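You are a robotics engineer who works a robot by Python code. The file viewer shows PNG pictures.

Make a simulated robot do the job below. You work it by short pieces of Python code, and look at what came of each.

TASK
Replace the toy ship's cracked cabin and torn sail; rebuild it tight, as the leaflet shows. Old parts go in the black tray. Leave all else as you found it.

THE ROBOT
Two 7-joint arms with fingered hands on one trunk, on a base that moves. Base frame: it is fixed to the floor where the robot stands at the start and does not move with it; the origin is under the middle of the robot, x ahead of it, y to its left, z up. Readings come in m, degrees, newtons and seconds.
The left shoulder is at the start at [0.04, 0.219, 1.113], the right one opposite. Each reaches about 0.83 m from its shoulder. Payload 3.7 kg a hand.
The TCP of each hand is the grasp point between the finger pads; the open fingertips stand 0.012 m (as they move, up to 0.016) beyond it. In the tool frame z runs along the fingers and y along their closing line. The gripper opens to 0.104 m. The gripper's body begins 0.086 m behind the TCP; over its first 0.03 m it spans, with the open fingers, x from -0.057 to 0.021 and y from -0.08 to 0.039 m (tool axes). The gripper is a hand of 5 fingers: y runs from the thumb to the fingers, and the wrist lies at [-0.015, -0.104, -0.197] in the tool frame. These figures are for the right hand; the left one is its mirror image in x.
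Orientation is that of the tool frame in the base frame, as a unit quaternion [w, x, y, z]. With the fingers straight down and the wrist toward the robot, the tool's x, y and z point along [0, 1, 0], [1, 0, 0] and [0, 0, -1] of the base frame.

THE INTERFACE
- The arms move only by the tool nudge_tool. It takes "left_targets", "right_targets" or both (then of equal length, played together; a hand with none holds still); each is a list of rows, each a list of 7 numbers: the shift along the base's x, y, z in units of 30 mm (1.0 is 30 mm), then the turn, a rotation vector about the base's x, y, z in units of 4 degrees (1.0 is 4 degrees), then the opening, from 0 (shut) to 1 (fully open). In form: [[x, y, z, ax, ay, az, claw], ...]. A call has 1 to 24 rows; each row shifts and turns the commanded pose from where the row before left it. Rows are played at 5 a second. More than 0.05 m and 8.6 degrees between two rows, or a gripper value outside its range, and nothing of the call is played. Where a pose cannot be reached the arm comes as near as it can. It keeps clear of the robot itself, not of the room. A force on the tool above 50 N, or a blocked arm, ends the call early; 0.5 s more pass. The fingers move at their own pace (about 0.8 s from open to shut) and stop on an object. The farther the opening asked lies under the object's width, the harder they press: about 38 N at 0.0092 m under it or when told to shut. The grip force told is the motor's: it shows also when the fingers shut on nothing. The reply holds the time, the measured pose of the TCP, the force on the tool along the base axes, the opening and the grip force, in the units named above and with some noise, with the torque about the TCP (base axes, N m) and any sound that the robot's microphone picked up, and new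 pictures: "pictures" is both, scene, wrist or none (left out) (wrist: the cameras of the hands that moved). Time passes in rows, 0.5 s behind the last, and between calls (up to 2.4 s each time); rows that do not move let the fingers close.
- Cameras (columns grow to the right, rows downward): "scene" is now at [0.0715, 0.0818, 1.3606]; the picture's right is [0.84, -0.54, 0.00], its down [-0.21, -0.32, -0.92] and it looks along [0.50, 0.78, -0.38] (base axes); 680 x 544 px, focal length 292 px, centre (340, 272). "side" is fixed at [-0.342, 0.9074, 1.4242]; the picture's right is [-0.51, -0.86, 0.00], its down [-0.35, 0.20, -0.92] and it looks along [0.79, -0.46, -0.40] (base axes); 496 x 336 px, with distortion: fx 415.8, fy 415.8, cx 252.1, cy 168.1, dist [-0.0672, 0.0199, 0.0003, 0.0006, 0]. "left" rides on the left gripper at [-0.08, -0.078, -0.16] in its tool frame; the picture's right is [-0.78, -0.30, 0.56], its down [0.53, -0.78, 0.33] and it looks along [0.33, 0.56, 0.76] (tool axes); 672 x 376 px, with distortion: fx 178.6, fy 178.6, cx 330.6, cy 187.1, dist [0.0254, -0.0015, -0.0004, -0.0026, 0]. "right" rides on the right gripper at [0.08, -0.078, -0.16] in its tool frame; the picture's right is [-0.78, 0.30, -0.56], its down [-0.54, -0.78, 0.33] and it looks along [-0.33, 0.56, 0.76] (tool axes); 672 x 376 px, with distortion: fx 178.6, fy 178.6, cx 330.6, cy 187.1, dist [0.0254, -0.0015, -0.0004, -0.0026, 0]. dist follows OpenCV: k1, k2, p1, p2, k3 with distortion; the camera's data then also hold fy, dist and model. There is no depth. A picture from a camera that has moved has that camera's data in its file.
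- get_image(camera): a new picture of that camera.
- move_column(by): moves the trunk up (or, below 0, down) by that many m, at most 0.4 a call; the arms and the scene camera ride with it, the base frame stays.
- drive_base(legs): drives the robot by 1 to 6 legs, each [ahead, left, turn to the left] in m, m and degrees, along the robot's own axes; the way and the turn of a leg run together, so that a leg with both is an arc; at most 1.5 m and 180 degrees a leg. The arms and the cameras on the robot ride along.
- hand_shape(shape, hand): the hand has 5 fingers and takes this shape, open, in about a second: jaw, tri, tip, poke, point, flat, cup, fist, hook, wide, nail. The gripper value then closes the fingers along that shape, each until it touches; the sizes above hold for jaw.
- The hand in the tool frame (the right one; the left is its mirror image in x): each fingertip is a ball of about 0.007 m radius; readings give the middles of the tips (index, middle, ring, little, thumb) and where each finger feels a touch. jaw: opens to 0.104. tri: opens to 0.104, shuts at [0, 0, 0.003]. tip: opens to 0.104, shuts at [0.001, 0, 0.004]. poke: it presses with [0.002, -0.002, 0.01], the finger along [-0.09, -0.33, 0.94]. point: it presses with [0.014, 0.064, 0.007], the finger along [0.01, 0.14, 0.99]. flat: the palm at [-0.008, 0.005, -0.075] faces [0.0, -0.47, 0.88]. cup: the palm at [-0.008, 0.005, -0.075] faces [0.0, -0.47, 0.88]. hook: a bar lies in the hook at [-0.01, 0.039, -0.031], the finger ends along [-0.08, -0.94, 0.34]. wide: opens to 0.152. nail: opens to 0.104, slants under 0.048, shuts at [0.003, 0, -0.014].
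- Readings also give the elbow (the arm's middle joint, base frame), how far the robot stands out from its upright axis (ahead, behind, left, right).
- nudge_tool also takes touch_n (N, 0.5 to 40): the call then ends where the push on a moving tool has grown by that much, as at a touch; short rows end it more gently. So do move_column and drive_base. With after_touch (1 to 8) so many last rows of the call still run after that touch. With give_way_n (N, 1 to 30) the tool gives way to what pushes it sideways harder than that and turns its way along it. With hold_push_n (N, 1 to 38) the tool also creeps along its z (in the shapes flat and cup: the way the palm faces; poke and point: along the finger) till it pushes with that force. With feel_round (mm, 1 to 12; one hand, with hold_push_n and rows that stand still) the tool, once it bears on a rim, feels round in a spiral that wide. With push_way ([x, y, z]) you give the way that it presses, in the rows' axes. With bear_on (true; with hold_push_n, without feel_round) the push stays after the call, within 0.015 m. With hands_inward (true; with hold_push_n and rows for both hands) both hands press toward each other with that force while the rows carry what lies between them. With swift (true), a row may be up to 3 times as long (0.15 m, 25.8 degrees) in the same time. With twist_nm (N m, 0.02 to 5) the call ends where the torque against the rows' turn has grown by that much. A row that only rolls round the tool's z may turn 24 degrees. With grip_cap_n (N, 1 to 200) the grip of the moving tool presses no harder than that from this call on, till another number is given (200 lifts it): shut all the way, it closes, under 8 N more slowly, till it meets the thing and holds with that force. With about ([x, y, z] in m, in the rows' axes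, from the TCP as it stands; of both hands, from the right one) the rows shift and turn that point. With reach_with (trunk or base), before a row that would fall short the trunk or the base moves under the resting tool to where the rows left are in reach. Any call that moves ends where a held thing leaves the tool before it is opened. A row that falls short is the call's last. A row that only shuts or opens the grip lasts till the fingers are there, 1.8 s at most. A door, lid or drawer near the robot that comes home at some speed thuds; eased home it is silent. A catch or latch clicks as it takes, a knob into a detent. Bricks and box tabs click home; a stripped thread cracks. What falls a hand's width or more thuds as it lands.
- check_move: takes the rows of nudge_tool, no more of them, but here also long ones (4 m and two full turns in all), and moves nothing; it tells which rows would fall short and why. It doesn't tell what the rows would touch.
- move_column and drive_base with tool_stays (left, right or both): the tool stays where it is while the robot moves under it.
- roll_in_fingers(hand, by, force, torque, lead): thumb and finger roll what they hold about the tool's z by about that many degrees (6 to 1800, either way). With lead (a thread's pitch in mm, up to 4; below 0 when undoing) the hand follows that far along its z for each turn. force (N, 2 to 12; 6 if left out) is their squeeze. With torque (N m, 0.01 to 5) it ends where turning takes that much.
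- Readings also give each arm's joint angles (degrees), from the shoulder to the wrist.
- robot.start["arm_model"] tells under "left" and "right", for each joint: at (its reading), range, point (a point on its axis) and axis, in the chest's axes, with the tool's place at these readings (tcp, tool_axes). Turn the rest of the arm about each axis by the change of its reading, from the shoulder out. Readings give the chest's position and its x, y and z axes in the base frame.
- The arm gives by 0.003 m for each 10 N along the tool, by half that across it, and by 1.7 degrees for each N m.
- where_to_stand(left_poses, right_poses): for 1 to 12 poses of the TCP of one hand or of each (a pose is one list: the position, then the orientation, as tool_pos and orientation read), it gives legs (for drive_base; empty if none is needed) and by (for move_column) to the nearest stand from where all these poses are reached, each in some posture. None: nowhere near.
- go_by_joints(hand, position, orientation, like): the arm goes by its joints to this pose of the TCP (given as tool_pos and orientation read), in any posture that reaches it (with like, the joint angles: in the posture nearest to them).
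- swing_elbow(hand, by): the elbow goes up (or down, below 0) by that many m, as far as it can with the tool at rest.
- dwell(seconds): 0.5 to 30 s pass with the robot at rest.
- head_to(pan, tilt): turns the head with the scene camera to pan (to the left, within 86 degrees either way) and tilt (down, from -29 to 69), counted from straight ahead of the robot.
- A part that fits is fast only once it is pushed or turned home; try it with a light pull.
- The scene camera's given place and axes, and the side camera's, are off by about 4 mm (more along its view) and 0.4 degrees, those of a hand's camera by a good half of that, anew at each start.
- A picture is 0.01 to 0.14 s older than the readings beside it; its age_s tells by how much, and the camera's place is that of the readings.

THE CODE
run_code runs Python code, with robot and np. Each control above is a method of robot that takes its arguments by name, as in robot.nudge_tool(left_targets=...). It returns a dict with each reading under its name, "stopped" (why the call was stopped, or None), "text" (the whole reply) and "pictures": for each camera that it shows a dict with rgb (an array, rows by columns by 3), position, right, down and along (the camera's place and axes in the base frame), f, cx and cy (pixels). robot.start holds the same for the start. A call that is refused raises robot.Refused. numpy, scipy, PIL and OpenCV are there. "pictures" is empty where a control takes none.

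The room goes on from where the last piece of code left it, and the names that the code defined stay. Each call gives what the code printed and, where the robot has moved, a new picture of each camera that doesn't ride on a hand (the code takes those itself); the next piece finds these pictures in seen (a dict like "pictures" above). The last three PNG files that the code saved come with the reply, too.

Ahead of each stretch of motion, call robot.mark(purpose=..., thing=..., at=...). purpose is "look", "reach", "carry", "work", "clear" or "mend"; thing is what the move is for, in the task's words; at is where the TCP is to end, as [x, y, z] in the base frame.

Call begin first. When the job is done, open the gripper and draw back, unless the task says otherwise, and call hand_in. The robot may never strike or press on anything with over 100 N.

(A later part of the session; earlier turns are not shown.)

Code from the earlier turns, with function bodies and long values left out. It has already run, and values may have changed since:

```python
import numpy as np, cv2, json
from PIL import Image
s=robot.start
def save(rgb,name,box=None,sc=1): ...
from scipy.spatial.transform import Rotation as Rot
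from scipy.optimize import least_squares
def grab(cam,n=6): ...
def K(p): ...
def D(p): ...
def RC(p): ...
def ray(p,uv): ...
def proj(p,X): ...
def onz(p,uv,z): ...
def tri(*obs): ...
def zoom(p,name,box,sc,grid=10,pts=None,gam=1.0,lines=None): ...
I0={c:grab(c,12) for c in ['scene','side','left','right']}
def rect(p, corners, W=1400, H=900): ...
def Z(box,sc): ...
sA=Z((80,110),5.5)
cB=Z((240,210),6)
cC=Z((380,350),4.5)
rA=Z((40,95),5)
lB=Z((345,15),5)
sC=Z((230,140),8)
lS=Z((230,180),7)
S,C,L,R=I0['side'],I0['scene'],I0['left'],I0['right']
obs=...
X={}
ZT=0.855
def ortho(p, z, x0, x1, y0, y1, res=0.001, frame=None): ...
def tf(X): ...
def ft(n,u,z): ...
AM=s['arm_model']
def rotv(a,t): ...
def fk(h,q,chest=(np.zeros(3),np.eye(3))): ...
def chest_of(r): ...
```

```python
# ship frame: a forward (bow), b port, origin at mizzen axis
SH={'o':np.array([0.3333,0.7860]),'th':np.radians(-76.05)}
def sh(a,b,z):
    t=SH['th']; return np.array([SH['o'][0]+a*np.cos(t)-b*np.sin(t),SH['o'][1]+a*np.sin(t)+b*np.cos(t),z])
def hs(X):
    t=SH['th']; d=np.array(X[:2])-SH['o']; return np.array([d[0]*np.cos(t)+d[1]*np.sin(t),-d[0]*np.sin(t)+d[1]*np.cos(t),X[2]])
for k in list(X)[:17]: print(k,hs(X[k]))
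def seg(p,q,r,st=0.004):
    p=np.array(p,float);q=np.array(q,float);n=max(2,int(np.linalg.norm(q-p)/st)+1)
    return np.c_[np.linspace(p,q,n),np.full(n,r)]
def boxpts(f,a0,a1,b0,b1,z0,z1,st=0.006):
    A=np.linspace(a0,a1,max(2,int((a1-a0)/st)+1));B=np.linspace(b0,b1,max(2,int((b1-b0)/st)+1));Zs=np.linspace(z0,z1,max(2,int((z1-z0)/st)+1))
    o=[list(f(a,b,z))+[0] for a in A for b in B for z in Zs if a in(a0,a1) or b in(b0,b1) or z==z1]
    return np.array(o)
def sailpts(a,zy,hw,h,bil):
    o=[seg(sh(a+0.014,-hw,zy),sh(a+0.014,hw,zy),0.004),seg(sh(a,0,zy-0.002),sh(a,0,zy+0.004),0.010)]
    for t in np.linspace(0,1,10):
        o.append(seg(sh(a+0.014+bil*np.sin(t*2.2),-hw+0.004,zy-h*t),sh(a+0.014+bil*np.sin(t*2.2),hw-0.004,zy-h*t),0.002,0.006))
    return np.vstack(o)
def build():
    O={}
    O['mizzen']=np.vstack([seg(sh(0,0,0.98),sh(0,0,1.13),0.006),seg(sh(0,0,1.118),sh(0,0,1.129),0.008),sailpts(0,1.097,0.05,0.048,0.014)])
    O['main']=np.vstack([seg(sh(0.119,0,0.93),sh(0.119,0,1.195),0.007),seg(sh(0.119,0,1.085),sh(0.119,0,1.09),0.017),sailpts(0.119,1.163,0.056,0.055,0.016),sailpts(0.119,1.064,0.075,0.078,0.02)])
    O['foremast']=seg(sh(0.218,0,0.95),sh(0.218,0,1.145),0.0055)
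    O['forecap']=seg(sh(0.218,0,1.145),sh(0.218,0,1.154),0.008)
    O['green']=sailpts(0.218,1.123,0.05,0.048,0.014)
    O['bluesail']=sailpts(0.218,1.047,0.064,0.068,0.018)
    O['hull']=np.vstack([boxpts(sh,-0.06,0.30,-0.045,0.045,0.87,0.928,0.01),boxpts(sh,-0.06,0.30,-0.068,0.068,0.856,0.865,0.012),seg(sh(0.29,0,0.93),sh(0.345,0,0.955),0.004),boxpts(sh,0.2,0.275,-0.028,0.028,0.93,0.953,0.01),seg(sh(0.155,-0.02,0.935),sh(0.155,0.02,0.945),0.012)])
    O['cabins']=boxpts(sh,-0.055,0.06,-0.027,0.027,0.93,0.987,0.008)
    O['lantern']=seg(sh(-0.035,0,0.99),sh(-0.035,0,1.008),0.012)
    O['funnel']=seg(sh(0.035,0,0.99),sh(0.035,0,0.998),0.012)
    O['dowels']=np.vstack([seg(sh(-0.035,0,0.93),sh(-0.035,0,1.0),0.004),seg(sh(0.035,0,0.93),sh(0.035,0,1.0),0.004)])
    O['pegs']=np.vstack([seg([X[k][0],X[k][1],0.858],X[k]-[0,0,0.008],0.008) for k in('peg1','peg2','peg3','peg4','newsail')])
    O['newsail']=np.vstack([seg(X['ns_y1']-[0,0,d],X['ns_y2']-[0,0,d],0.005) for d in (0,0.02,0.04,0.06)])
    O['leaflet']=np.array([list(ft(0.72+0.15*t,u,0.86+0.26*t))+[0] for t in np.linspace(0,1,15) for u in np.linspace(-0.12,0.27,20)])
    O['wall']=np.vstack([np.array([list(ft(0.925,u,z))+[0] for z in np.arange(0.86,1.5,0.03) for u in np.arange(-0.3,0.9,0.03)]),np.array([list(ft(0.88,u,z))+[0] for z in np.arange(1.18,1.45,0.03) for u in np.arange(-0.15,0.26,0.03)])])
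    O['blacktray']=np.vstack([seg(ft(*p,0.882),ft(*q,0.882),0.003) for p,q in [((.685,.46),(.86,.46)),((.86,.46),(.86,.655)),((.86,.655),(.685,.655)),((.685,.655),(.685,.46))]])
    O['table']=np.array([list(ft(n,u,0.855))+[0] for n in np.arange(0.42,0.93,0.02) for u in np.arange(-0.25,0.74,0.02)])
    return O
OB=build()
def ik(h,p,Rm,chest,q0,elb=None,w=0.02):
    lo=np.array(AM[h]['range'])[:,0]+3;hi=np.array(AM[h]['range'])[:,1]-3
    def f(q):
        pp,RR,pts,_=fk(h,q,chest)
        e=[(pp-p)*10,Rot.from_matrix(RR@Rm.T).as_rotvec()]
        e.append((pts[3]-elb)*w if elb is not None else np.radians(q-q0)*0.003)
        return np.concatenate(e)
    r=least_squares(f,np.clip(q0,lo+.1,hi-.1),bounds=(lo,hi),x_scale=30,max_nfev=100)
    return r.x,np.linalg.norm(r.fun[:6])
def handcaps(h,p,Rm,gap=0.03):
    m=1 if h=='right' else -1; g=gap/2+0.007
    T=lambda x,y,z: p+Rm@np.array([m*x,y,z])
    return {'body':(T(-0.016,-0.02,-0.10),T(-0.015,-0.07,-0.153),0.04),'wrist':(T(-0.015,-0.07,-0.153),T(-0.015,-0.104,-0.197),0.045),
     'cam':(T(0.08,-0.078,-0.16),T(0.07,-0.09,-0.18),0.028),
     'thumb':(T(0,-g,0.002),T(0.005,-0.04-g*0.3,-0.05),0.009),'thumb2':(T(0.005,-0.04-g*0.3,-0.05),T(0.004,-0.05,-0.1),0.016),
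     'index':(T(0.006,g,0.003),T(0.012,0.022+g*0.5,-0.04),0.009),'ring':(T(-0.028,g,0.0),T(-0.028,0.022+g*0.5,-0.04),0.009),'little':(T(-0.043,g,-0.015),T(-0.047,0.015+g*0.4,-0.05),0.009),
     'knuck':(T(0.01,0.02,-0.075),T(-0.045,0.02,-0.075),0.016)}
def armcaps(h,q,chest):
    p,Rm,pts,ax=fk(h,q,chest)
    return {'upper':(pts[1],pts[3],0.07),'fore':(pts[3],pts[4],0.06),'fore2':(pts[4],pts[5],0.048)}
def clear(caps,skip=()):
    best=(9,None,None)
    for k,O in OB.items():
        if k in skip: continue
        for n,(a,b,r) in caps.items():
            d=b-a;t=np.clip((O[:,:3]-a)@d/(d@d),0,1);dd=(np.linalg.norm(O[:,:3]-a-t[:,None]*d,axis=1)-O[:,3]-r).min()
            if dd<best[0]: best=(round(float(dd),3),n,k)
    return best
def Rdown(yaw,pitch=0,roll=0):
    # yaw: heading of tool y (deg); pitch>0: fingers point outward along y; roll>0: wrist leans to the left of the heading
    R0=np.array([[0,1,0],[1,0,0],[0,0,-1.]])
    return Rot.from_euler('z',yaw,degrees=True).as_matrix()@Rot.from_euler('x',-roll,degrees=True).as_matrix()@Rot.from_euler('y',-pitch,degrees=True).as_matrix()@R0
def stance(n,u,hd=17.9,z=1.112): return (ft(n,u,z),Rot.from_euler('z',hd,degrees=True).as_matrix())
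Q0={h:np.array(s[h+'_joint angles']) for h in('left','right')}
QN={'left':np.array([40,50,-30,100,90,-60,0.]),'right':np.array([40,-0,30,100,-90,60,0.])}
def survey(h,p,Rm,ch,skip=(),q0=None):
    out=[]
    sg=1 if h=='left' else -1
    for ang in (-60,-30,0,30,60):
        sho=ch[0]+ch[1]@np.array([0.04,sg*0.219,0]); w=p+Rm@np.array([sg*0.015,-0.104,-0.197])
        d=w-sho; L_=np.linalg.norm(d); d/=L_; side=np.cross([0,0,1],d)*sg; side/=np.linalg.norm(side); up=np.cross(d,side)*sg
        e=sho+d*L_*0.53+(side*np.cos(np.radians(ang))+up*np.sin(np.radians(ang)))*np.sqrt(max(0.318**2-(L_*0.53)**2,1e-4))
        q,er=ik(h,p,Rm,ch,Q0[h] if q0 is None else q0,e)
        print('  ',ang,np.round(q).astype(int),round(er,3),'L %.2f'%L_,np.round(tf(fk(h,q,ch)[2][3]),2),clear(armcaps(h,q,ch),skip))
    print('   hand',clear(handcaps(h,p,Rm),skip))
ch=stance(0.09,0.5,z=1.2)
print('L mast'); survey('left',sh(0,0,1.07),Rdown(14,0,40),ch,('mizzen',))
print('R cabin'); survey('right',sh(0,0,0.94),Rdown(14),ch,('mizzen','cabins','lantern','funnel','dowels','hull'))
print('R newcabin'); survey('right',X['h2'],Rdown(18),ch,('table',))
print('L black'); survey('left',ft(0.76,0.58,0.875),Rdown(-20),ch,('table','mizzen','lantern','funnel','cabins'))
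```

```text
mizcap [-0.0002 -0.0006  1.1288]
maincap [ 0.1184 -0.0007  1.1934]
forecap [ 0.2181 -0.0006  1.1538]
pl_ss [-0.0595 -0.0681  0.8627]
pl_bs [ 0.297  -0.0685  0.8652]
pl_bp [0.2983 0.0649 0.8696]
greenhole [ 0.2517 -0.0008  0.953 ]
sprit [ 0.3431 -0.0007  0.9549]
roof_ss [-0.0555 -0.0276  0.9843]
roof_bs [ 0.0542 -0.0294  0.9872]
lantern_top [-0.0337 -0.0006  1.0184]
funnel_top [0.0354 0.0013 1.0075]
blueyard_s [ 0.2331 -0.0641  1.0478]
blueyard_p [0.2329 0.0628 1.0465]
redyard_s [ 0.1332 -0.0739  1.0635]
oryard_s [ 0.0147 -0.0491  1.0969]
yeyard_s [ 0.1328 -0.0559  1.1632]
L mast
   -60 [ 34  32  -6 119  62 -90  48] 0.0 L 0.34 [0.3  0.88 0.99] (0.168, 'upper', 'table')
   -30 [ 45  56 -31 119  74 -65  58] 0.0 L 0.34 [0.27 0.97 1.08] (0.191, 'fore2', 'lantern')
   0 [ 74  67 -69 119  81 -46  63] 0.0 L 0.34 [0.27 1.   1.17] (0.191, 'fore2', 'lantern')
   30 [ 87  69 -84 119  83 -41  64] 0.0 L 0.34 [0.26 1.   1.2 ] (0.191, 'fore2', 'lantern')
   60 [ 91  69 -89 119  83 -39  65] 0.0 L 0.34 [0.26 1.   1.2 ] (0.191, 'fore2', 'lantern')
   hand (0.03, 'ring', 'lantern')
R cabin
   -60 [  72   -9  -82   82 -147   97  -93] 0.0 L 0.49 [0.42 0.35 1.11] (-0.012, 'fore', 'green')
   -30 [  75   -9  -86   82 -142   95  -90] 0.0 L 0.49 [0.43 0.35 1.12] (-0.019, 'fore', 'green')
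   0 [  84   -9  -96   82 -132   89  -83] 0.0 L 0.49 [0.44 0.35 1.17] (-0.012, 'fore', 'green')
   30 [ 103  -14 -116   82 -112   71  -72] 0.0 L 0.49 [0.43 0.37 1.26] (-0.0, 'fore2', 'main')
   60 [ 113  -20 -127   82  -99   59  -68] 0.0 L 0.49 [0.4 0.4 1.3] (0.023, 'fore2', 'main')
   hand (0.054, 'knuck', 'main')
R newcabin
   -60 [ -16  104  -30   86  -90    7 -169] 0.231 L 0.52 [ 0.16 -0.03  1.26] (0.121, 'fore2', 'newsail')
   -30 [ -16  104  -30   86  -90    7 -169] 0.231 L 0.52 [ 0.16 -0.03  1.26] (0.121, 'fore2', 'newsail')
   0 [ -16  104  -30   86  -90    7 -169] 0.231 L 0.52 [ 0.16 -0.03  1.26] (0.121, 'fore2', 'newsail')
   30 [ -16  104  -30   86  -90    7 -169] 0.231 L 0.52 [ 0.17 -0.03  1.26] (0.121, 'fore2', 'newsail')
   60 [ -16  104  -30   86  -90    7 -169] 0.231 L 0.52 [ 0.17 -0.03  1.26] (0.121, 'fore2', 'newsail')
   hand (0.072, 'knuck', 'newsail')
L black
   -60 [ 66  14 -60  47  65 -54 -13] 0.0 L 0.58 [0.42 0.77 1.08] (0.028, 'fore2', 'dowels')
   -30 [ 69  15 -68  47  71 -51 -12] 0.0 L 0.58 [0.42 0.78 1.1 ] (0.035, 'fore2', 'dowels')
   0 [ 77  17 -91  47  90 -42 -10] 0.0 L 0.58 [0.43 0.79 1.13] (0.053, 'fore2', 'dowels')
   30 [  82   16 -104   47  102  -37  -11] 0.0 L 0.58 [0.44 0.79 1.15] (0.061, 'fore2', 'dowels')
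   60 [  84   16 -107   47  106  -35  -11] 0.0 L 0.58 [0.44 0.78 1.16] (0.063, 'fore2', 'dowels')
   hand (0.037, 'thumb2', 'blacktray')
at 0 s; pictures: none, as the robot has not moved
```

```python
def ik(h,p,Rm,chest,q0,elb=None,w=0.3,it=60):
    lo=np.array(AM[h]['range'])[:,0]+2;hi=np.array(AM[h]['range'])[:,1]-2
    q=np.clip(np.array(q0,float),lo,hi)
    for k in range(it):
        pp,RR,pts,ax=fk(h,q,chest)
        e=np.r_[p-pp,Rot.from_matrix(Rm@RR.T).as_rotvec()*0.2]
        J=np.vstack([np.cross(ax,pp-pts).T,ax.T*0.2])
        free=np.ones(7,bool)
        for _ in range(3):
            Jf=J*free; Jp=Jf.T@np.linalg.inv(Jf@Jf.T+1e-5*np.eye(6)); dq=Jp@e
            if elb is not None and k<it-8:
                N=np.diag(free*1.)-Jp@Jf; Je=np.cross(ax,pts[3]-pts).T*np.array([1,1,1,0,0,0,0]); A=Je@N
                dq=dq+N@(A.T@np.linalg.inv(A@A.T+2e-3*np.eye(3))@(elb-pts[3]))*0.5
            dq=np.degrees(dq); dq*=min(1,12/max(1e-9,np.abs(dq).max()))
            bad=((q+dq<lo-1e-6)|(q+dq>hi+1e-6))&free&((q<=lo+1e-6)|(q>=hi-1e-6))
            if not bad.any(): break
            free&=~bad
        q=np.clip(q+dq,lo,hi)
        if elb is None and np.linalg.norm(e)<1e-5: break
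    pp,RR,pts,ax=fk(h,q,chest)
    return q,np.linalg.norm(np.r_[p-pp,Rot.from_matrix(Rm@RR.T).as_rotvec()*0.2])
QN={'left':np.array([60,50,-60,100,85,-55,20.]),'right':np.array([60,40,-60,100,-90,60,-60.])}
def survey(h,p,Rm,ch,skip=(),q0=None,angs=(-40,-10,20,50)):
    sg=1 if h=='left' else -1
    for ang in angs:
        sho=ch[0]+ch[1]@np.array([0.04,sg*0.219,0]); w=p+Rm@np.array([sg*0.015,-0.104,-0.197])
        d=w-sho; L_=np.linalg.norm(d); d/=L_; side=np.cross([0,0,1],d)*sg; side/=np.linalg.norm(side); up=np.cross(d,side)*sg
        e=sho+d*L_*0.53+(side*np.cos(np.radians(ang))+up*np.sin(np.radians(ang)))*np.sqrt(max(0.318**2-(L_*0.53)**2,1e-4))
        q,er=ik(h,p,Rm,ch,QN[h] if q0 is None else q0,e)
        print('  ',ang,np.round(q).astype(int),round(er,3),'L %.2f'%L_,np.round(tf(fk(h,q,ch)[2][3]),2),clear(armcaps(h,q,ch),skip))
    print('   hand',clear(handcaps(h,p,Rm),skip))
for st in [(0.09,0.8,17.9),(0.10,0.95,0)]:
    ch=stance(*st,z=1.2); print('=====',st)
    print('L mast'); survey('left',sh(0,0,1.07),Rdown(14,0,40),ch,('mizzen',))
    print('R cabin'); survey('right',sh(0,0,0.94),Rdown(14),ch,('mizzen','cabins','lantern','funnel','dowels','hull'))
    print('R black'); survey('right',ft(0.75,0.6,0.875),Rdown(-10),ch,('table','mizzen','lantern','funnel','cabins'))
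for st in [(0.09,0.45,17.9),(0.09,0.25,17.9)]:
    ch=stance(*st,z=1.2); print('=====',st)
    print('L mast'); survey('left',sh(0,0,1.07),Rdown(14,0,40),ch,('mizzen',))
    print('L cabin'); survey('left',sh(0,0,0.94),Rdown(14),ch,('mizzen','cabins','lantern','funnel','dowels','hull'))
    print('L black'); survey('left',ft(0.76,0.58,0.875),Rdown(0),ch,('table','mizzen','lantern','funnel','cabins'))
    print('R cap'); survey('right',sh(0.218,0,1.15),Rdown(14),ch,('foremast','forecap','green'))
```

```text
===== (0.09, 0.8, 17.9)
L mast
   -40 [ 62   7 -57 105  36 -79  86] 0.0 L 0.41 [0.41 1.04 1.06] (0.191, 'fore2', 'lantern')
   -10 [ 83  15 -80 105  47 -63 106] 0.0 L 0.41 [0.44 1.08 1.17] (0.191, 'fore2', 'lantern')
   20 [ 106   14 -106  105   52  -44  126] 0.0 L 0.41 [0.43 1.07 1.28] (0.191, 'fore2', 'lantern')
   50 [ 127    3 -128  105   45  -25  154] 0.0 L 0.41 [0.39 1.02 1.38] (0.191, 'fore2', 'lantern')
   hand (0.03, 'ring', 'lantern')
R cabin
   -40 [  41   34  -43  121 -155  100 -126] 0.0 L 0.33 [0.32 0.41 1.  ] (0.024, 'fore2', 'main')
   -10 [  69   46  -79  121 -140   86 -103] 0.0 L 0.33 [0.35 0.36 1.12] (0.029, 'fore2', 'main')
   20 [ 104   42 -120  121 -132   67  -83] 0.0 L 0.33 [0.37 0.38 1.25] (0.017, 'fore2', 'main')
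   50 [ 123   27 -145  121 -130   49  -65] 0.0 L 0.33 [0.38 0.44 1.34] (0.039, 'fore2', 'main')
   hand (0.054, 'knuck', 'main')
R black
   -40 [  57   18  -51   64 -162   79 -119] 0.0 L 0.54 [0.39 0.49 1.05] (-0.044, 'fore', 'main')
   -10 [  71   24  -81   64 -142   71 -105] 0.0 L 0.54 [0.41 0.47 1.11] (-0.046, 'fore', 'main')
   20 [  88   22 -113   64 -121   59  -93] 0.0 L 0.54 [0.43 0.48 1.18] (-0.059, 'fore', 'main')
   50 [ 100   13 -143   64 -101   44  -86] 0.0 L 0.54 [0.44 0.52 1.24] (-0.026, 'fore', 'main')
   hand (0.028, 'thumb', 'blacktray')
===== (0.1, 0.95, 0)
L mast
   -40 [ 64   2 -58  96  24 -84  98] 0.0 L 0.44 [0.48 1.05 1.07] (0.19, 'fore2', 'lantern')
   -10 [ 84   9 -81  96  39 -72 118] 0.0 L 0.44 [0.51 1.08 1.17] (0.191, 'fore2', 'lantern')
   20 [ 105    8 -105   96   50  -56  136] 0.0 L 0.44 [0.5  1.07 1.28] (0.191, 'fore2', 'lantern')
   50 [ 124   -1 -127   96   56  -37  155] 0.0 L 0.44 [0.45 1.04 1.37] (0.191, 'fore2', 'lantern')
   hand (0.03, 'ring', 'lantern')
R cabin
   -40 [  45   33  -41  106 -144   85 -148] 0.0 L 0.40 [0.22 0.51 1.02] (0.07, 'fore2', 'main')
   -10 [  71   45  -77  106 -131   68 -130] 0.0 L 0.40 [0.22 0.46 1.13] (0.069, 'fore2', 'main')
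   20 [ 102   42 -118  106 -123   48 -112] 0.0 L 0.40 [0.24 0.46 1.24] (0.063, 'fore2', 'main')
   50 [ 120   29 -145  106 -123   30  -94] 0.0 L 0.40 [0.27 0.51 1.33] (0.068, 'fore2', 'main')
   hand (0.054, 'knuck', 'main')
R black
   -40 [  69    2  -52   28 -153   56 -143] 0.0 L 0.60 [0.36 0.64 1.1 ] (0.028, 'fore2', 'dowels')
   -10 [  75    4  -79   28 -130   52 -137] 0.0 L 0.60 [0.36 0.63 1.12] (0.034, 'fore2', 'main')
   20 [  81    4 -106   28 -107   46 -132] 0.0 L 0.60 [0.37 0.63 1.15] (0.034, 'fore2', 'main')
   50 [  86    1 -131   28  -83   40 -131] 0.0 L 0.60 [0.37 0.64 1.17] (0.041, 'fore2', 'main')
   hand (0.028, 'thumb', 'blacktray')
===== (0.09, 0.45, 17.9)
L mast
   -40 [ 33  52 -13 116  77 -74  47] 0.0 L 0.36 [0.25 0.92 1.05] (0.191, 'fore2', 'lantern')
   -10 [ 64  73 -58 116  90 -48  50] 0.0 L 0.36 [0.23 0.96 1.16] (0.191, 'fore2', 'lantern')
   20 [ 137   67 -145  116  112  -22   41] 0.0 L 0.36 [0.23 0.95 1.29] (0.191, 'fore2', 'lantern')
   50 [ 137   67 -145  116  112  -22   41] 0.0 L 0.36 [0.23 0.95 1.29] (0.191, 'fore2', 'lantern')
   hand (0.03, 'ring', 'lantern')
L cabin
   -40 [ 34  40 -33 122  33 -92  41] 0.0 L 0.33 [0.28 0.86 1.  ] (0.106, 'fore2', 'main')
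   -10 [ 64  56 -72 122  43 -75  62] 0.0 L 0.33 [0.31 0.92 1.12] (0.106, 'fore2', 'main')
   20 [ 107   52 -124  122   48  -56   83] 0.0 L 0.33 [0.33 0.91 1.25] (0.106, 'fore2', 'main')
   50 [ 122   42 -145  122   46  -44   97] 0.0 L 0.33 [0.34 0.87 1.32] (0.106, 'fore2', 'main')
   hand (0.032, 'cam', 'main')
L black
   -40 [ 59  17 -49  58  42 -60  11] 0.0 L 0.55 [0.4  0.75 1.05] (0.006, 'fore2', 'dowels')
   -10 [ 72  23 -80  58  61 -48  22] 0.0 L 0.55 [0.41 0.77 1.11] (0.034, 'fore2', 'dowels')
   20 [  87   22 -112   58   82  -34   29] 0.0 L 0.55 [0.43 0.77 1.18] (0.059, 'fore2', 'dowels')
   50 [  98   13 -142   58  111  -19   26] 0.0 L 0.55 [0.44 0.73 1.23] (0.074, 'fore2', 'main')
   hand (0.013, 'cam', 'main')
R cap
   -40 [  94   17  -65  108 -119  113  -99] 0.0 L 0.39 [0.44 0.15 1.23] (0.162, 'fore2', 'main')
   -10 [  97   18  -69  108 -116  110  -97] 0.0 L 0.39 [0.43 0.15 1.24] (0.162, 'fore2', 'main')
   20 [121  21 -97 108 -98  86 -90] 0.0 L 0.39 [0.39 0.13 1.36] (0.162, 'fore2', 'main')
   50 [ 144   13 -123  108  -81   61  -90] 0.0 L 0.39 [0.32 0.17 1.45] (0.162, 'fore2', 'main')
   hand (0.055, 'index', 'main')
===== (0.09, 0.25, 17.9)
L mast
   -40 [ 24  63   7  88  98 -81  12] 0.0 L 0.46 [0.2  0.75 1.08] (0.19, 'fore2', 'lantern')
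   -10 [ 36  83 -28  88 122 -61   4] 0.0 L 0.46 [0.17 0.78 1.17] (0.191, 'fore2', 'lantern')
   20 [ 141   84 -145   88  138  -52   -5] 0.0 L 0.46 [0.17 0.78 1.23] (0.191, 'fore2', 'lantern')
   50 [ 141   84 -145   88  138  -52   -5] 0.0 L 0.46 [0.17 0.78 1.23] (0.191, 'fore2', 'lantern')
   hand (0.03, 'ring', 'lantern')
L cabin
   -40 [ 13  52   3 109  51 -80  10] 0.0 L 0.39 [0.19 0.72 1.02] (0.106, 'fore2', 'main')
   -10 [ 23  75 -25 109  62 -59  24] 0.0 L 0.39 [0.18 0.77 1.13] (0.106, 'fore2', 'main')
   20 [ 127   78 -145  109   69  -38   37] 0.0 L 0.39 [0.2  0.77 1.24] (0.106, 'fore2', 'main')
   50 [ 127   78 -145  109   69  -38   37] 0.0 L 0.39 [0.2  0.77 1.24] (0.106, 'fore2', 'main')
   hand (0.032, 'cam', 'main')
L black
   -40 [ 58  32 -39  48  60 -58 -18] 0.0 L 0.57 [0.37 0.62 1.07] (0.017, 'fore2', 'dowels')
   -10 [ 69  38 -73  48  83 -46 -13] 0.0 L 0.57 [0.38 0.65 1.12] (0.039, 'fore2', 'dowels')
   20 [  84   38 -109   48  113  -34  -16] 0.0 L 0.57 [0.39 0.65 1.17] (0.052, 'fore2', 'main')
   50 [  95   31 -143   48  155  -25  -34] 0.0 L 0.57 [0.41 0.62 1.21] (0.047, 'fore2', 'main')
   hand (0.013, 'cam', 'main')
R cap
   -40 [  92  -20  -62   71 -138  113 -103] 0.0 L 0.52 [0.42 0.16 1.22] (0.162, 'fore2', 'main')
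   -10 [  98  -18  -70   71 -127  108  -98] 0.0 L 0.52 [0.42 0.14 1.25] (0.162, 'fore2', 'main')
   20 [ 116  -15  -90   71 -101   91  -91] 0.0 L 0.52 [0.4  0.13 1.33] (0.162, 'fore2', 'main')
   50 [ 133  -18 -111   71  -77   73  -91] 0.0 L 0.52 [0.35 0.14 1.4 ] (0.162, 'fore2', 'main')
   hand (0.055, 'index', 'main')
at 0 s; pictures: none, as the robot has not moved
```

```python
from PIL import ImageDraw
def orthopic(p,z,n0,n1,u0,u1,name,res=0.0005,g=0.05):
    o=ortho(p,z,n0,n1,u0,u1,res); im=Image.fromarray(o.astype(np.uint8)); d=ImageDraw.Draw(im)
    for n in np.arange(np.ceil(n0/g)*g,n1,g):
        Y=(n1-n)/res; d.text((0,Y-5),'%.2f'%n,fill=(0,255,255))
        for u in np.arange(np.ceil(u0/g)*g,u1,g):
            Xx=(u1-u)/res; d.ellipse([Xx-1.5,Y-1.5,Xx+1.5,Y+1.5],fill=(0,255,255)); d.text((Xx-10,0),'%.2f'%u,fill=(0,255,255))
    im.save(name)
orthopic(R,0.859,0.40,0.78,-0.27,0.40,'a.png')
```

```text
at 0 s; pictures: a.png
```

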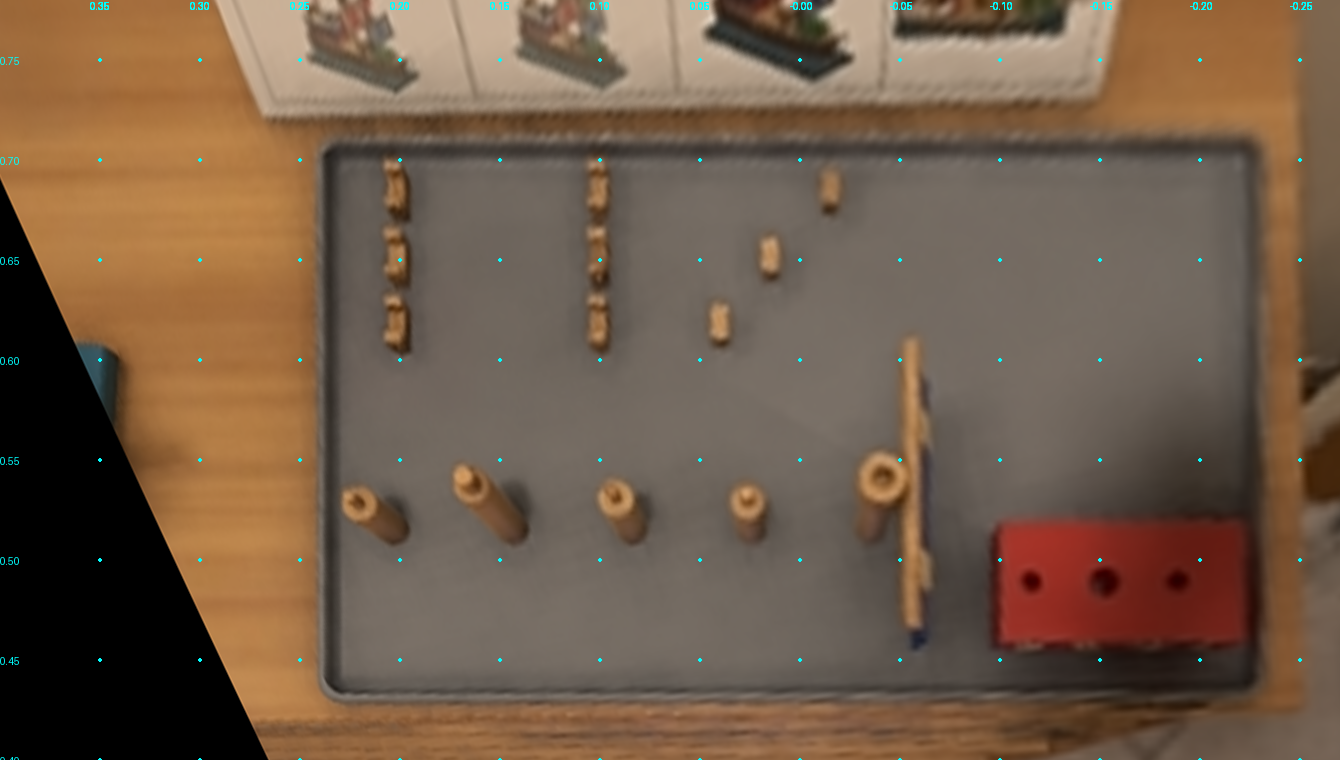

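```python
def best(h,p,Rm,ch,skip=(),angs=(-25,0,25)):
    sg=1 if h=='left' else -1; res=[]
    for ang in angs:
        sho=ch[0]+ch[1]@np.array([0.04,sg*0.219,0]); w=p+Rm@np.array([sg*0.015,-0.104,-0.197])
        d=w-sho; L_=np.linalg.norm(d); d/=L_; side=np.cross([0,0,1],d)*sg; side/=np.linalg.norm(side); up=np.cross(d,side)*sg
        e=sho+d*L_*0.53+(side*np.cos(np.radians(ang))+up*np.sin(np.radians(ang)))*np.sqrt(max(0.318**2-(L_*0.53)**2,1e-4))
        q,er=ik(h,p,Rm,ch,QN[h],e,it=30)
        res.append((clear(armcaps(h,q,ch),skip)[0] if er<0.002 else -9,np.round(q).astype(int).tolist()))
    return 'L%.2f'%L_,[r[0] for r in res],res[1][1]
print('door wall',[tf(onz(L,uv,0)) for uv in [(575,104),(668,118)]],[tf(onz(R,uv,0)) for uv in [(311,245),(308,372)]])
print('wall corner left',tri((C,(327,200)),(L,(100,205))) , tf(onz(C,(240,338),0)))
for st in [(0.05,0.85,17.9),(0.05,0.85,0),(0.13,0.95,17.9),(0.13,0.95,0),(0.13,1.05,17.9),(0.16,1.05,0)]:
    ch=stance(*st,z=1.19); print('=====',st)
    for yw,ro in ((14,80),(-15,80),(14,60)):
        print(' L mast',yw,ro,best('left',sh(0,0,1.07),Rdown(yw,0,ro),ch,('mizzen',)))
    print(' R cabin',best('right',sh(0,0,0.94),Rdown(14),ch,('mizzen','cabins','lantern','funnel','dowels','hull')))
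    print(' R black',best('right',ft(0.745,0.575,0.875),Rdown(-15,8),ch,('table','mizzen','lantern','funnel','cabins')))
```

```text
door wall [array([ 0.5169, -0.7475,  0.    ]), array([ 0.2464, -0.7617,  0.    ])] [array([ 0.5615, -0.7233,  0.    ]), array([-0.2242, -0.7889,  0.    ])]
wall corner left (array([0.184 , 0.2894, 1.3285]), [array([-10.1,  -4. ]), array([-37. ,  26.8])]) [1.0914 1.8903 0.    ]
===== (0.05, 0.85, 17.9)
 L mast 14 80 ('L0.45', [0.143, 0.143, 0.143], [78, 15, -93, 93, -6, -23, 170])
 L mast -15 80 ('L0.54', [0.145, 0.145, 0.145], [77, 9, -88, 65, 162, -30, -3])
 L mast 14 60 ('L0.45', [0.171, 0.171, 0.171], [87, 13, -92, 94, 36, -34, 128])
 R cabin ('L0.37', [0.043, 0.043, 0.041], [82, 52, -90, 114, -132, 72, -108])
 R black ('L0.55', [-0.029, -0.025, -0.022], [76, 27, -90, 58, -143, 63, -100])
===== (0.05, 0.85, 0)
 L mast 14 80 ('L0.38', [0.143, 0.143, 0.143], [73, 39, -89, 110, -8, -33, 170])
 L mast -15 80 ('L0.47', [0.145, 0.145, 0.145], [75, 37, -87, 87, 162, -17, -2])
 L mast 14 60 ('L0.38', [0.171, 0.171, 0.171], [86, 36, -92, 111, 27, -44, 139])
 R cabin ('L0.44', [0.058, 0.056, 0.055], [85, 27, -93, 96, -128, 67, -116])
 R black ('L0.62', [-9, -9, -9], [76, -16, -80, 4, -142, 45, -125])
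===== (0.13, 0.95, 17.9)
 L mast 14 80 ('L0.45', [0.143, 0.143, 0.143], [76, -1, -95, 94, -6, -39, 170])
 L mast -15 80 ('L0.52', [0.145, 0.145, 0.145], [78, -1, -93, 72, 162, -11, 0])
 L mast 14 60 ('L0.45', [0.171, 0.171, 0.171], [87, -4, -93, 93, 26, -48, 142])
 R cabin ('L0.30', [0.058, 0.058, 0.053], [67, 77, -76, 128, -132, 67, -117])
 R black ('L0.49', [-0.02, -0.028, -0.036], [70, 50, -85, 82, -147, 64, -99])
===== (0.13, 0.95, 0)
 L mast 14 80 ('L0.39', [0.143, 0.143, 0.143], [74, 19, -92, 108, -8, -52, 170])
 L mast -15 80 ('L0.45', [0.145, 0.145, 0.145], [77, 23, -92, 92, 30, -3, 132])
 L mast 14 60 ('L0.39', [0.171, 0.171, 0.171], [86, 16, -93, 108, 21, -59, 149])
 R cabin ('L0.37', [0.065, 0.063, 0.061], [82, 50, -91, 113, -128, 64, -122])
 R black ('L0.55', [0.004, -0.0, 0.006], [77, 20, -92, 58, -141, 56, -108])
===== (0.13, 1.05, 17.9)
 L mast 14 80 ('L0.53', [0.143, 0.143, 0.143], [76, -20, -95, 70, -5, -34, 170])
 L mast -15 80 ('L0.58', [-9, -9, -9], [77, -21, -92, 47, 162, -16, -1])
 L mast 14 60 ('L0.53', [-9, -9, -9], [82, -21, -88, 68, 29, -45, 132])
 R cabin ('L0.35', [0.078, 0.075, 0.075], [52, 89, -62, 119, -121, 52, -136])
 R black ('L0.52', [0.001, 0.014, 0.016], [67, 57, -79, 73, -141, 53, -113])
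===== (0.16, 1.05, 0)
 L mast 14 80 ('L0.46', [0.143, 0.143, 0.143], [74, 0, -92, 91, -7, -53, 170])
 L mast -15 80 ('L0.50', [0.145, 0.145, 0.145], [79, 5, -94, 78, 0, -6, 165])
 L mast 14 60 ('L0.46', [0.171, 0.171, 0.171], [87, -3, -93, 89, 22, -60, 150])
 R cabin ('L0.38', [0.078, 0.076, 0.074], [79, 65, -86, 111, -120, 56, -140])
 R black ('L0.55', [0.006, 0.019, 0.028], [75, 32, -89, 59, -137, 49, -118])
at 0 s; pictures: none, as the robot has not moved
```

```python
for st in [(0.03,0.85,0),(0.05,0.9,8)]:
    ch=stance(*st,z=1.17); print('=====',st)
    for yw,ro in ((14,82),(34,82),(54,82)):
        print(' L mast',yw,ro); survey('left',sh(0,0,1.065),Rdown(yw,0,ro),ch,('mizzen',),q0=np.array([40,20,-30,100,30,-50,90.]),angs=(-80,-55,-30))
    print(' R cabin'); survey('right',sh(0,0,0.94),Rdown(14),ch,('mizzen','cabins','lantern','funnel','dowels','hull'))
    print(' R cabin up'); survey('right',sh(0,0,1.04),Rdown(14),ch,('mizzen','cabins','lantern','funnel','dowels','hull'))
    print(' R funnel'); survey('right',sh(0.035,0,1.0),Rdown(0),ch,('mizzen','cabins','lantern','funnel','dowels','hull'))
    print(' R gap'); survey('right',ft(0.465,0.29,0.87),Rdown(18),ch,('table',))
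```

```text
===== (0.03, 0.85, 0)
 L mast 14 82
   -80 [ 27   2 -18 107  33 -50  71] 0.0 L 0.40 [0.29 1.   0.9 ] (0.138, 'fore2', 'cabins')
   -55 [ 36  19 -35 107  29 -39  96] 0.0 L 0.40 [0.35 1.08 0.94] (0.138, 'fore2', 'cabins')
   -30 [ 51  33 -58 107  15 -31 130] 0.0 L 0.40 [0.39 1.12 1.01] (0.138, 'fore2', 'cabins')
   hand (0.007, 'little', 'lantern')
 L mast 34 82
   -80 [ 24  -1 -28 113  -8 -53 101] 0.0 L 0.37 [0.27 0.98 0.89] (0.143, 'fore2', 'cabins')
   -55 [ 36  15 -44 113 -10 -56 127] 0.0 L 0.37 [0.34 1.05 0.93] (0.143, 'fore2', 'cabins')
   -30 [ 53  26 -65 113 -11 -60 152] 0.0 L 0.37 [0.4  1.09 1.  ] (0.143, 'fore2', 'cabins')
   hand (-0.001, 'little', 'lantern')
 L mast 54 82
   -80 [ 25  -7 -38 109 -41 -66 122] 0.0 L 0.39 [0.26 0.95 0.89] (0.148, 'fore2', 'table')
   -55 [ 39   6 -54 109 -33 -79 140] 0.0 L 0.39 [0.34 1.   0.93] (0.155, 'fore2', 'cabins')
   -30 [ 57  15 -73 109 -22 -88 159] 0.0 L 0.39 [0.4  1.02 1.01] (0.154, 'fore2', 'cabins')
   hand (-0.004, 'little', 'lantern')
 R cabin
   -40 [  59   16  -52   91 -147   87 -141] 0.0 L 0.45 [0.24 0.48 1.02] (0.061, 'fore2', 'main')
   -10 [  79   24  -81   91 -130   72 -124] 0.0 L 0.45 [0.24 0.43 1.12] (0.063, 'fore2', 'main')
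   20 [ 101   21 -112   91 -116   54 -111] 0.0 L 0.45 [0.25 0.44 1.22] (0.059, 'fore2', 'main')
   50 [ 119    9 -139   91 -103   33 -100] 0.0 L 0.45 [0.26 0.5  1.31] (0.068, 'fore2', 'main')
   hand (0.054, 'knuck', 'main')
 R cabin up
   -40 [  70   13  -48   90 -140   97 -142] 0.0 L 0.46 [0.27 0.48 1.08] (0.066, 'fore2', 'main')
   -10 [  89   23  -77   90 -120   80 -128] 0.0 L 0.46 [0.25 0.43 1.17] (0.072, 'fore2', 'main')
   20 [ 111   22 -108   90 -102   60 -119] 0.0 L 0.46 [0.24 0.44 1.27] (0.088, 'fore2', 'main')
   50 [ 130   11 -135   90  -82   38 -118] 0.0 L 0.46 [0.22 0.5  1.36] (0.096, 'fore2', 'main')
   hand (0.048, 'knuck', 'main')
 R funnel
   -40 [  65   16  -49   92 -149   99 -132] 0.0 L 0.45 [0.25 0.47 1.05] (0.059, 'fore2', 'main')
   -10 [  85   25  -78   92 -128   84 -115] 0.0 L 0.45 [0.25 0.43 1.15] (0.056, 'fore2', 'main')
   20 [ 108   23 -110   92 -111   64 -104] 0.0 L 0.45 [0.24 0.44 1.25] (0.064, 'fore2', 'main')
   50 [ 126   12 -137   92  -94   43  -98] 0.0 L 0.45 [0.23 0.5  1.34] (0.072, 'fore2', 'main')
   hand (0.005, 'knuck', 'main')
 R gap
   -40 [ 104   60 -130   80  -89   26 -170] 0.037 L 0.52 [0.08 0.32 1.2 ] (0.141, 'fore2', 'bluesail')
   -10 [ 104   60 -131   80  -89   26 -170] 0.04 L 0.52 [0.08 0.32 1.2 ] (0.143, 'fore2', 'bluesail')
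   20 [ 103   64 -126   79  -93   30 -170] 0.069 L 0.52 [0.06 0.32 1.19] (0.163, 'fore2', 'bluesail')
   50 [ 100   63 -122   80  -94   30 -170] 0.055 L 0.52 [0.06 0.32 1.19] (0.154, 'fore2', 'bluesail')
   hand (0.031, 'knuck', 'hull')
===== (0.05, 0.9, 8)
 L mast 14 82
   -80 [ 32  -7 -30  96  26 -45  74] 0.0 L 0.44 [0.3  1.03 0.92] (0.138, 'fore2', 'cabins')
   -55 [ 43   6 -47  96  22 -37 101] 0.0 L 0.44 [0.35 1.09 0.95] (0.138, 'fore2', 'cabins')
   -30 [ 59  16 -68  96  10 -31 134] 0.0 L 0.44 [0.4  1.13 1.02] (0.138, 'fore2', 'cabins')
   hand (0.007, 'little', 'lantern')
 L mast 34 82
   -80 [ 29 -11 -39 101 -15 -50 107] 0.0 L 0.42 [0.27 1.01 0.91] (0.143, 'fore2', 'cabins')
   -55 [ 42   1 -55 101 -15 -55 131] 0.0 L 0.42 [0.34 1.06 0.94] (0.143, 'fore2', 'cabins')
   -30 [ 59   9 -73 101 -12 -60 154] 0.0 L 0.42 [0.4  1.09 1.01] (0.143, 'fore2', 'cabins')
   hand (-0.001, 'little', 'lantern')
 L mast 54 82
   -80 [ 29 -18 -48  95 -46 -64 129] 0.0 L 0.44 [0.26 0.97 0.92] (0.156, 'fore2', 'cabins')
   -55 [ 44  -8 -62  95 -35 -77 144] 0.0 L 0.44 [0.33 1.01 0.95] (0.156, 'fore2', 'cabins')
   -30 [ 60  -2 -78  95 -22 -86 161] 0.0 L 0.44 [0.39 1.03 1.02] (0.155, 'fore2', 'cabins')
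   hand (-0.004, 'little', 'lantern')
 R cabin
   -40 [  50   32  -41  104 -145   90 -142] 0.0 L 0.41 [0.24 0.48 1.01] (0.059, 'fore2', 'main')
   -10 [  75   44  -77  104 -130   73 -124] 0.0 L 0.41 [0.25 0.43 1.11] (0.062, 'fore2', 'main')
   20 [ 106   41 -118  104 -119   53 -109] 0.0 L 0.41 [0.26 0.44 1.23] (0.058, 'fore2', 'main')
   50 [ 124   28 -145  104 -114   34  -95] 0.0 L 0.41 [0.27 0.5  1.32] (0.065, 'fore2', 'main')
   hand (0.054, 'knuck', 'main')
 R cabin up
   -40 [  64   31  -40  103 -136  101 -142] 0.0 L 0.41 [0.28 0.48 1.06] (0.063, 'fore2', 'main')
   -10 [  88   43  -75  103 -118   81 -127] 0.0 L 0.41 [0.26 0.43 1.17] (0.07, 'fore2', 'main')
   20 [ 119   41 -116  103 -103   58 -118] 0.0 L 0.41 [0.24 0.44 1.28] (0.089, 'fore2', 'main')
   50 [ 138   28 -145  103  -89   36 -115] 0.0 L 0.41 [0.23 0.5  1.37] (0.096, 'fore2', 'main')
   hand (0.048, 'knuck', 'main')
 R funnel
   -40 [  58   33  -40  105 -145  102 -133] 0.0 L 0.40 [0.26 0.48 1.04] (0.058, 'fore2', 'main')
   -10 [  83   45  -75  105 -126   85 -115] 0.0 L 0.40 [0.25 0.43 1.15] (0.056, 'fore2', 'main')
   20 [ 115   43 -118  105 -112   63 -103] 0.0 L 0.40 [0.24 0.44 1.26] (0.065, 'fore2', 'main')
   50 [ 132   30 -145  105 -102   43  -95] 0.0 L 0.40 [0.24 0.49 1.35] (0.072, 'fore2', 'main')
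   hand (0.005, 'knuck', 'main')
 R gap
   -40 [ 116   73 -145   84  -92   23 -170] 0.033 L 0.52 [0.1  0.36 1.2 ] (0.109, 'fore2', 'bluesail')
   -10 [ 116   73 -145   84  -92   23 -170] 0.033 L 0.52 [0.1  0.36 1.2 ] (0.109, 'fore2', 'bluesail')
   20 [ 116   73 -145   84  -92   23 -170] 0.033 L 0.52 [0.1  0.36 1.2 ] (0.109, 'fore2', 'bluesail')
   50 [ 116   73 -145   84  -92   23 -170] 0.033 L 0.52 [0.1  0.36 1.2 ] (0.109, 'fore2', 'bluesail')
   hand (0.031, 'knuck', 'hull')
at 0 s; pictures: none, as the robot has not moved
```

```python
def show(r,keys=None):
    t=r['text']
    print(t if keys is None else '\n'.join(l for l in t.split('\n') if any(k in l for k in keys)))
robot.mark(purpose='reach',thing='rear mast of the toy ship',at=[float(v) for v in sh(0,0,1.072)])
r=robot.hand_shape(shape='tri',hand='left')
r=robot.hand_shape(shape='tri',hand='right'); show(r); ST=r
I1={c:grab(c,4) for c in ['scene','side','left','right']}
zoom(I1['scene'],'a.png',(250,110,400,310),5,grid=0,gam=0.7)
zoom(I1['side'],'b.png',(230,0,440,150),6,grid=0,gam=0.7)
zoom(I1['right'],'c.png',(250,110,520,330),4,grid=0,gam=0.7)
```

```text
clock: 1.8
left_tool_pos: [0.3003, 0.447, 1.1655]
left_orientation: [0.0, 0.707, 0.707, 0.0]
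left_wrist_force: [-1.1, -0.6, 0.4]
left_ft_torque: [0.01, 0.01, 0.02]
left_finger_gap: 0.1021
left_grip_force: 0.1
left_shape: tri
left_fingertips: [[-0.008, 0.0575, 0.0029], [0.0093, 0.0593, 0.0037], [0.0243, -0.0069, -0.0553], [0.0369, -0.0076, -0.0611], [-0.0002, -0.0604, 0.0025]]
left_joint angles: [52.9, 111.9, -12.1, 110.7, 111.4, -87.1, 14.7]
left_elbow: [-0.0421, 0.5142, 1.1982]
right_tool_pos: [0.4246, 0.0386, 1.2392]
right_orientation: [0.0, 0.707, 0.707, -0.002]
right_wrist_force: [-0.4, 0.0, -0.9]
right_ft_torque: [-0.06, 0.0, 0.01]
right_finger_gap: 0.1022
right_grip_force: 0.0
right_shape: tri
right_fingertips: [[0.0083, 0.0585, 0.0034], [-0.0099, 0.0589, 0.0032], [-0.0258, -0.0075, -0.0502], [-0.0358, -0.0094, -0.0558], [0.0007, -0.059, 0.0019]]
right_joint angles: [132.8, 8.9, -80.8, 80.9, -85.8, 100.8, -107.1]
right_elbow: [0.2675, -0.2483, 1.3304]
trunk travel left (down, up): [-0.35, 0.121]
robot x, y, heading: [0.002, -0.0021, 0.1]
stands out: [0.5, 0.375, 0.588, 0.311]
chest position: [-0.0001, 0.002, 1.112]
chest axes: [[1.0, 0.0, -0.0003], [0.0, 1.0, -0.0022], [0.0003, 0.0022, 1.0]]
head pan, tilt: [57.1, 22.3]
at 2 s; pictures: scene, side, a.png, b.png, c.png
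```

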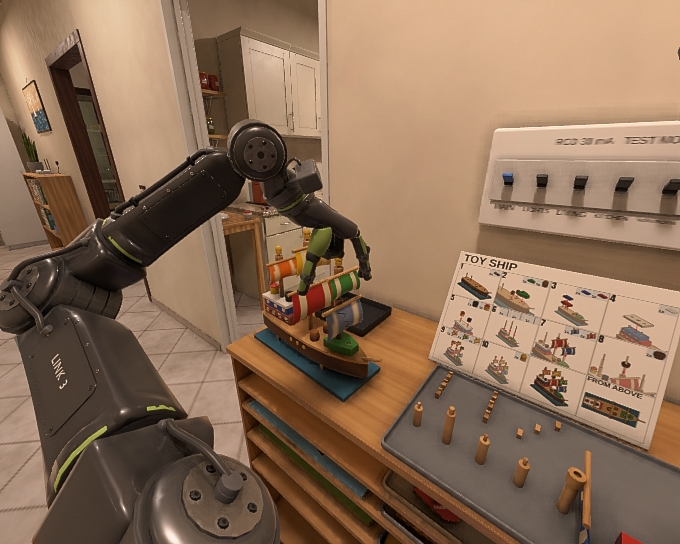

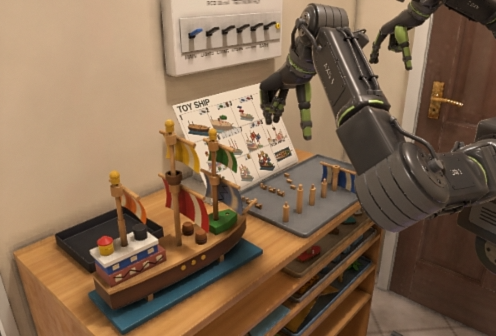

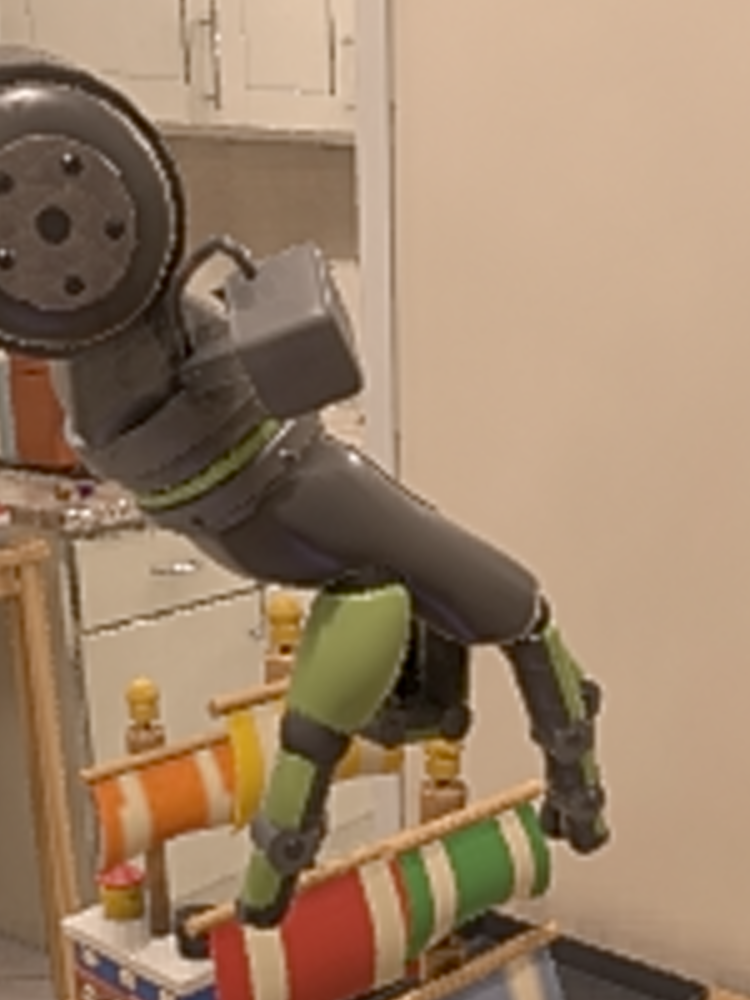

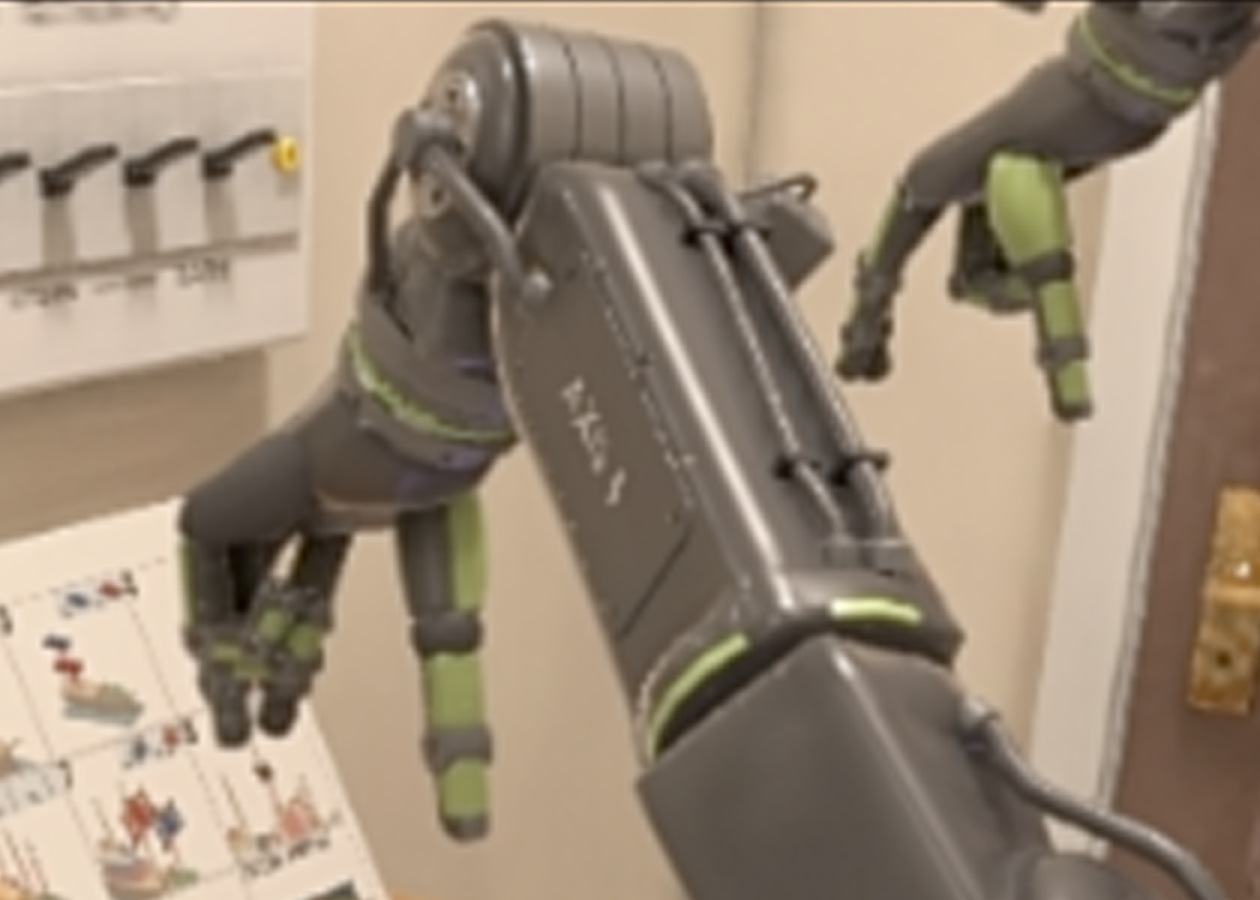

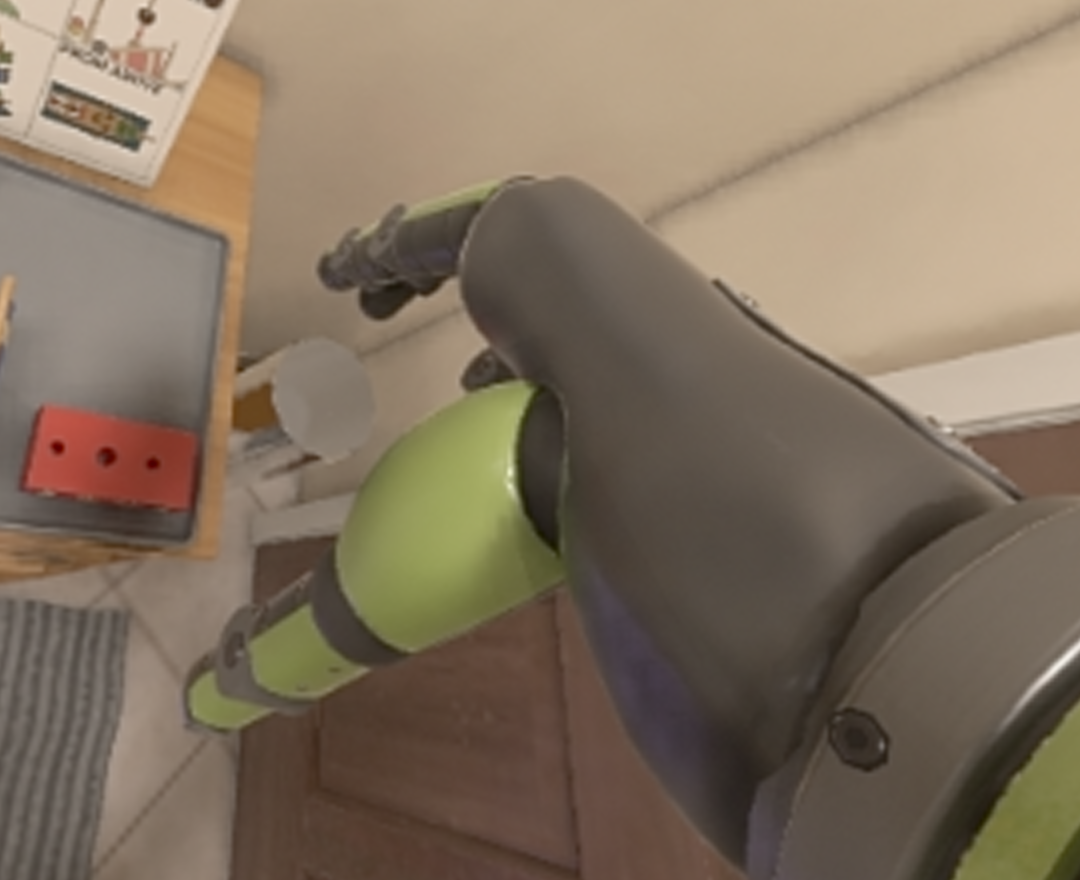

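```python
robot.mark(purpose='look',thing='floor on the way to the ship',at=[0.3,0.447,1.166])
r=robot.head_to(pan=86,tilt=35); ST=r
p=r['pictures']['scene']
def outline(cx,cy,hd=0):
    o=np.array([[0.27,0.1],[0.19,0.22],[0,0.3],[-0.3,0.3],[-0.38,0.2],[-0.38,-0.2],[-0.3,-0.3],[0,-0.3],[0.19,-0.22],[0.27,-0.1],[0.27,0.1]])
    c,s_=np.cos(np.radians(hd)),np.sin(np.radians(hd))
    return np.c_[o@np.array([[c,s_],[-s_,c]])+[cx,cy],np.zeros(len(o))]
Sxy=ft(0.03,0.85,0); print(Sxy)
zoom(p,'a.png',(0,0,680,544),1.6,grid=0,lines=[proj(p,outline(*Sxy[:2])),proj(p,outline(*ft(0.3,1.13,0)[:2],-20))])
```

```text
[-0.2327  0.8181  0.    ]
at 3 s; pictures: scene, side, a.png
```

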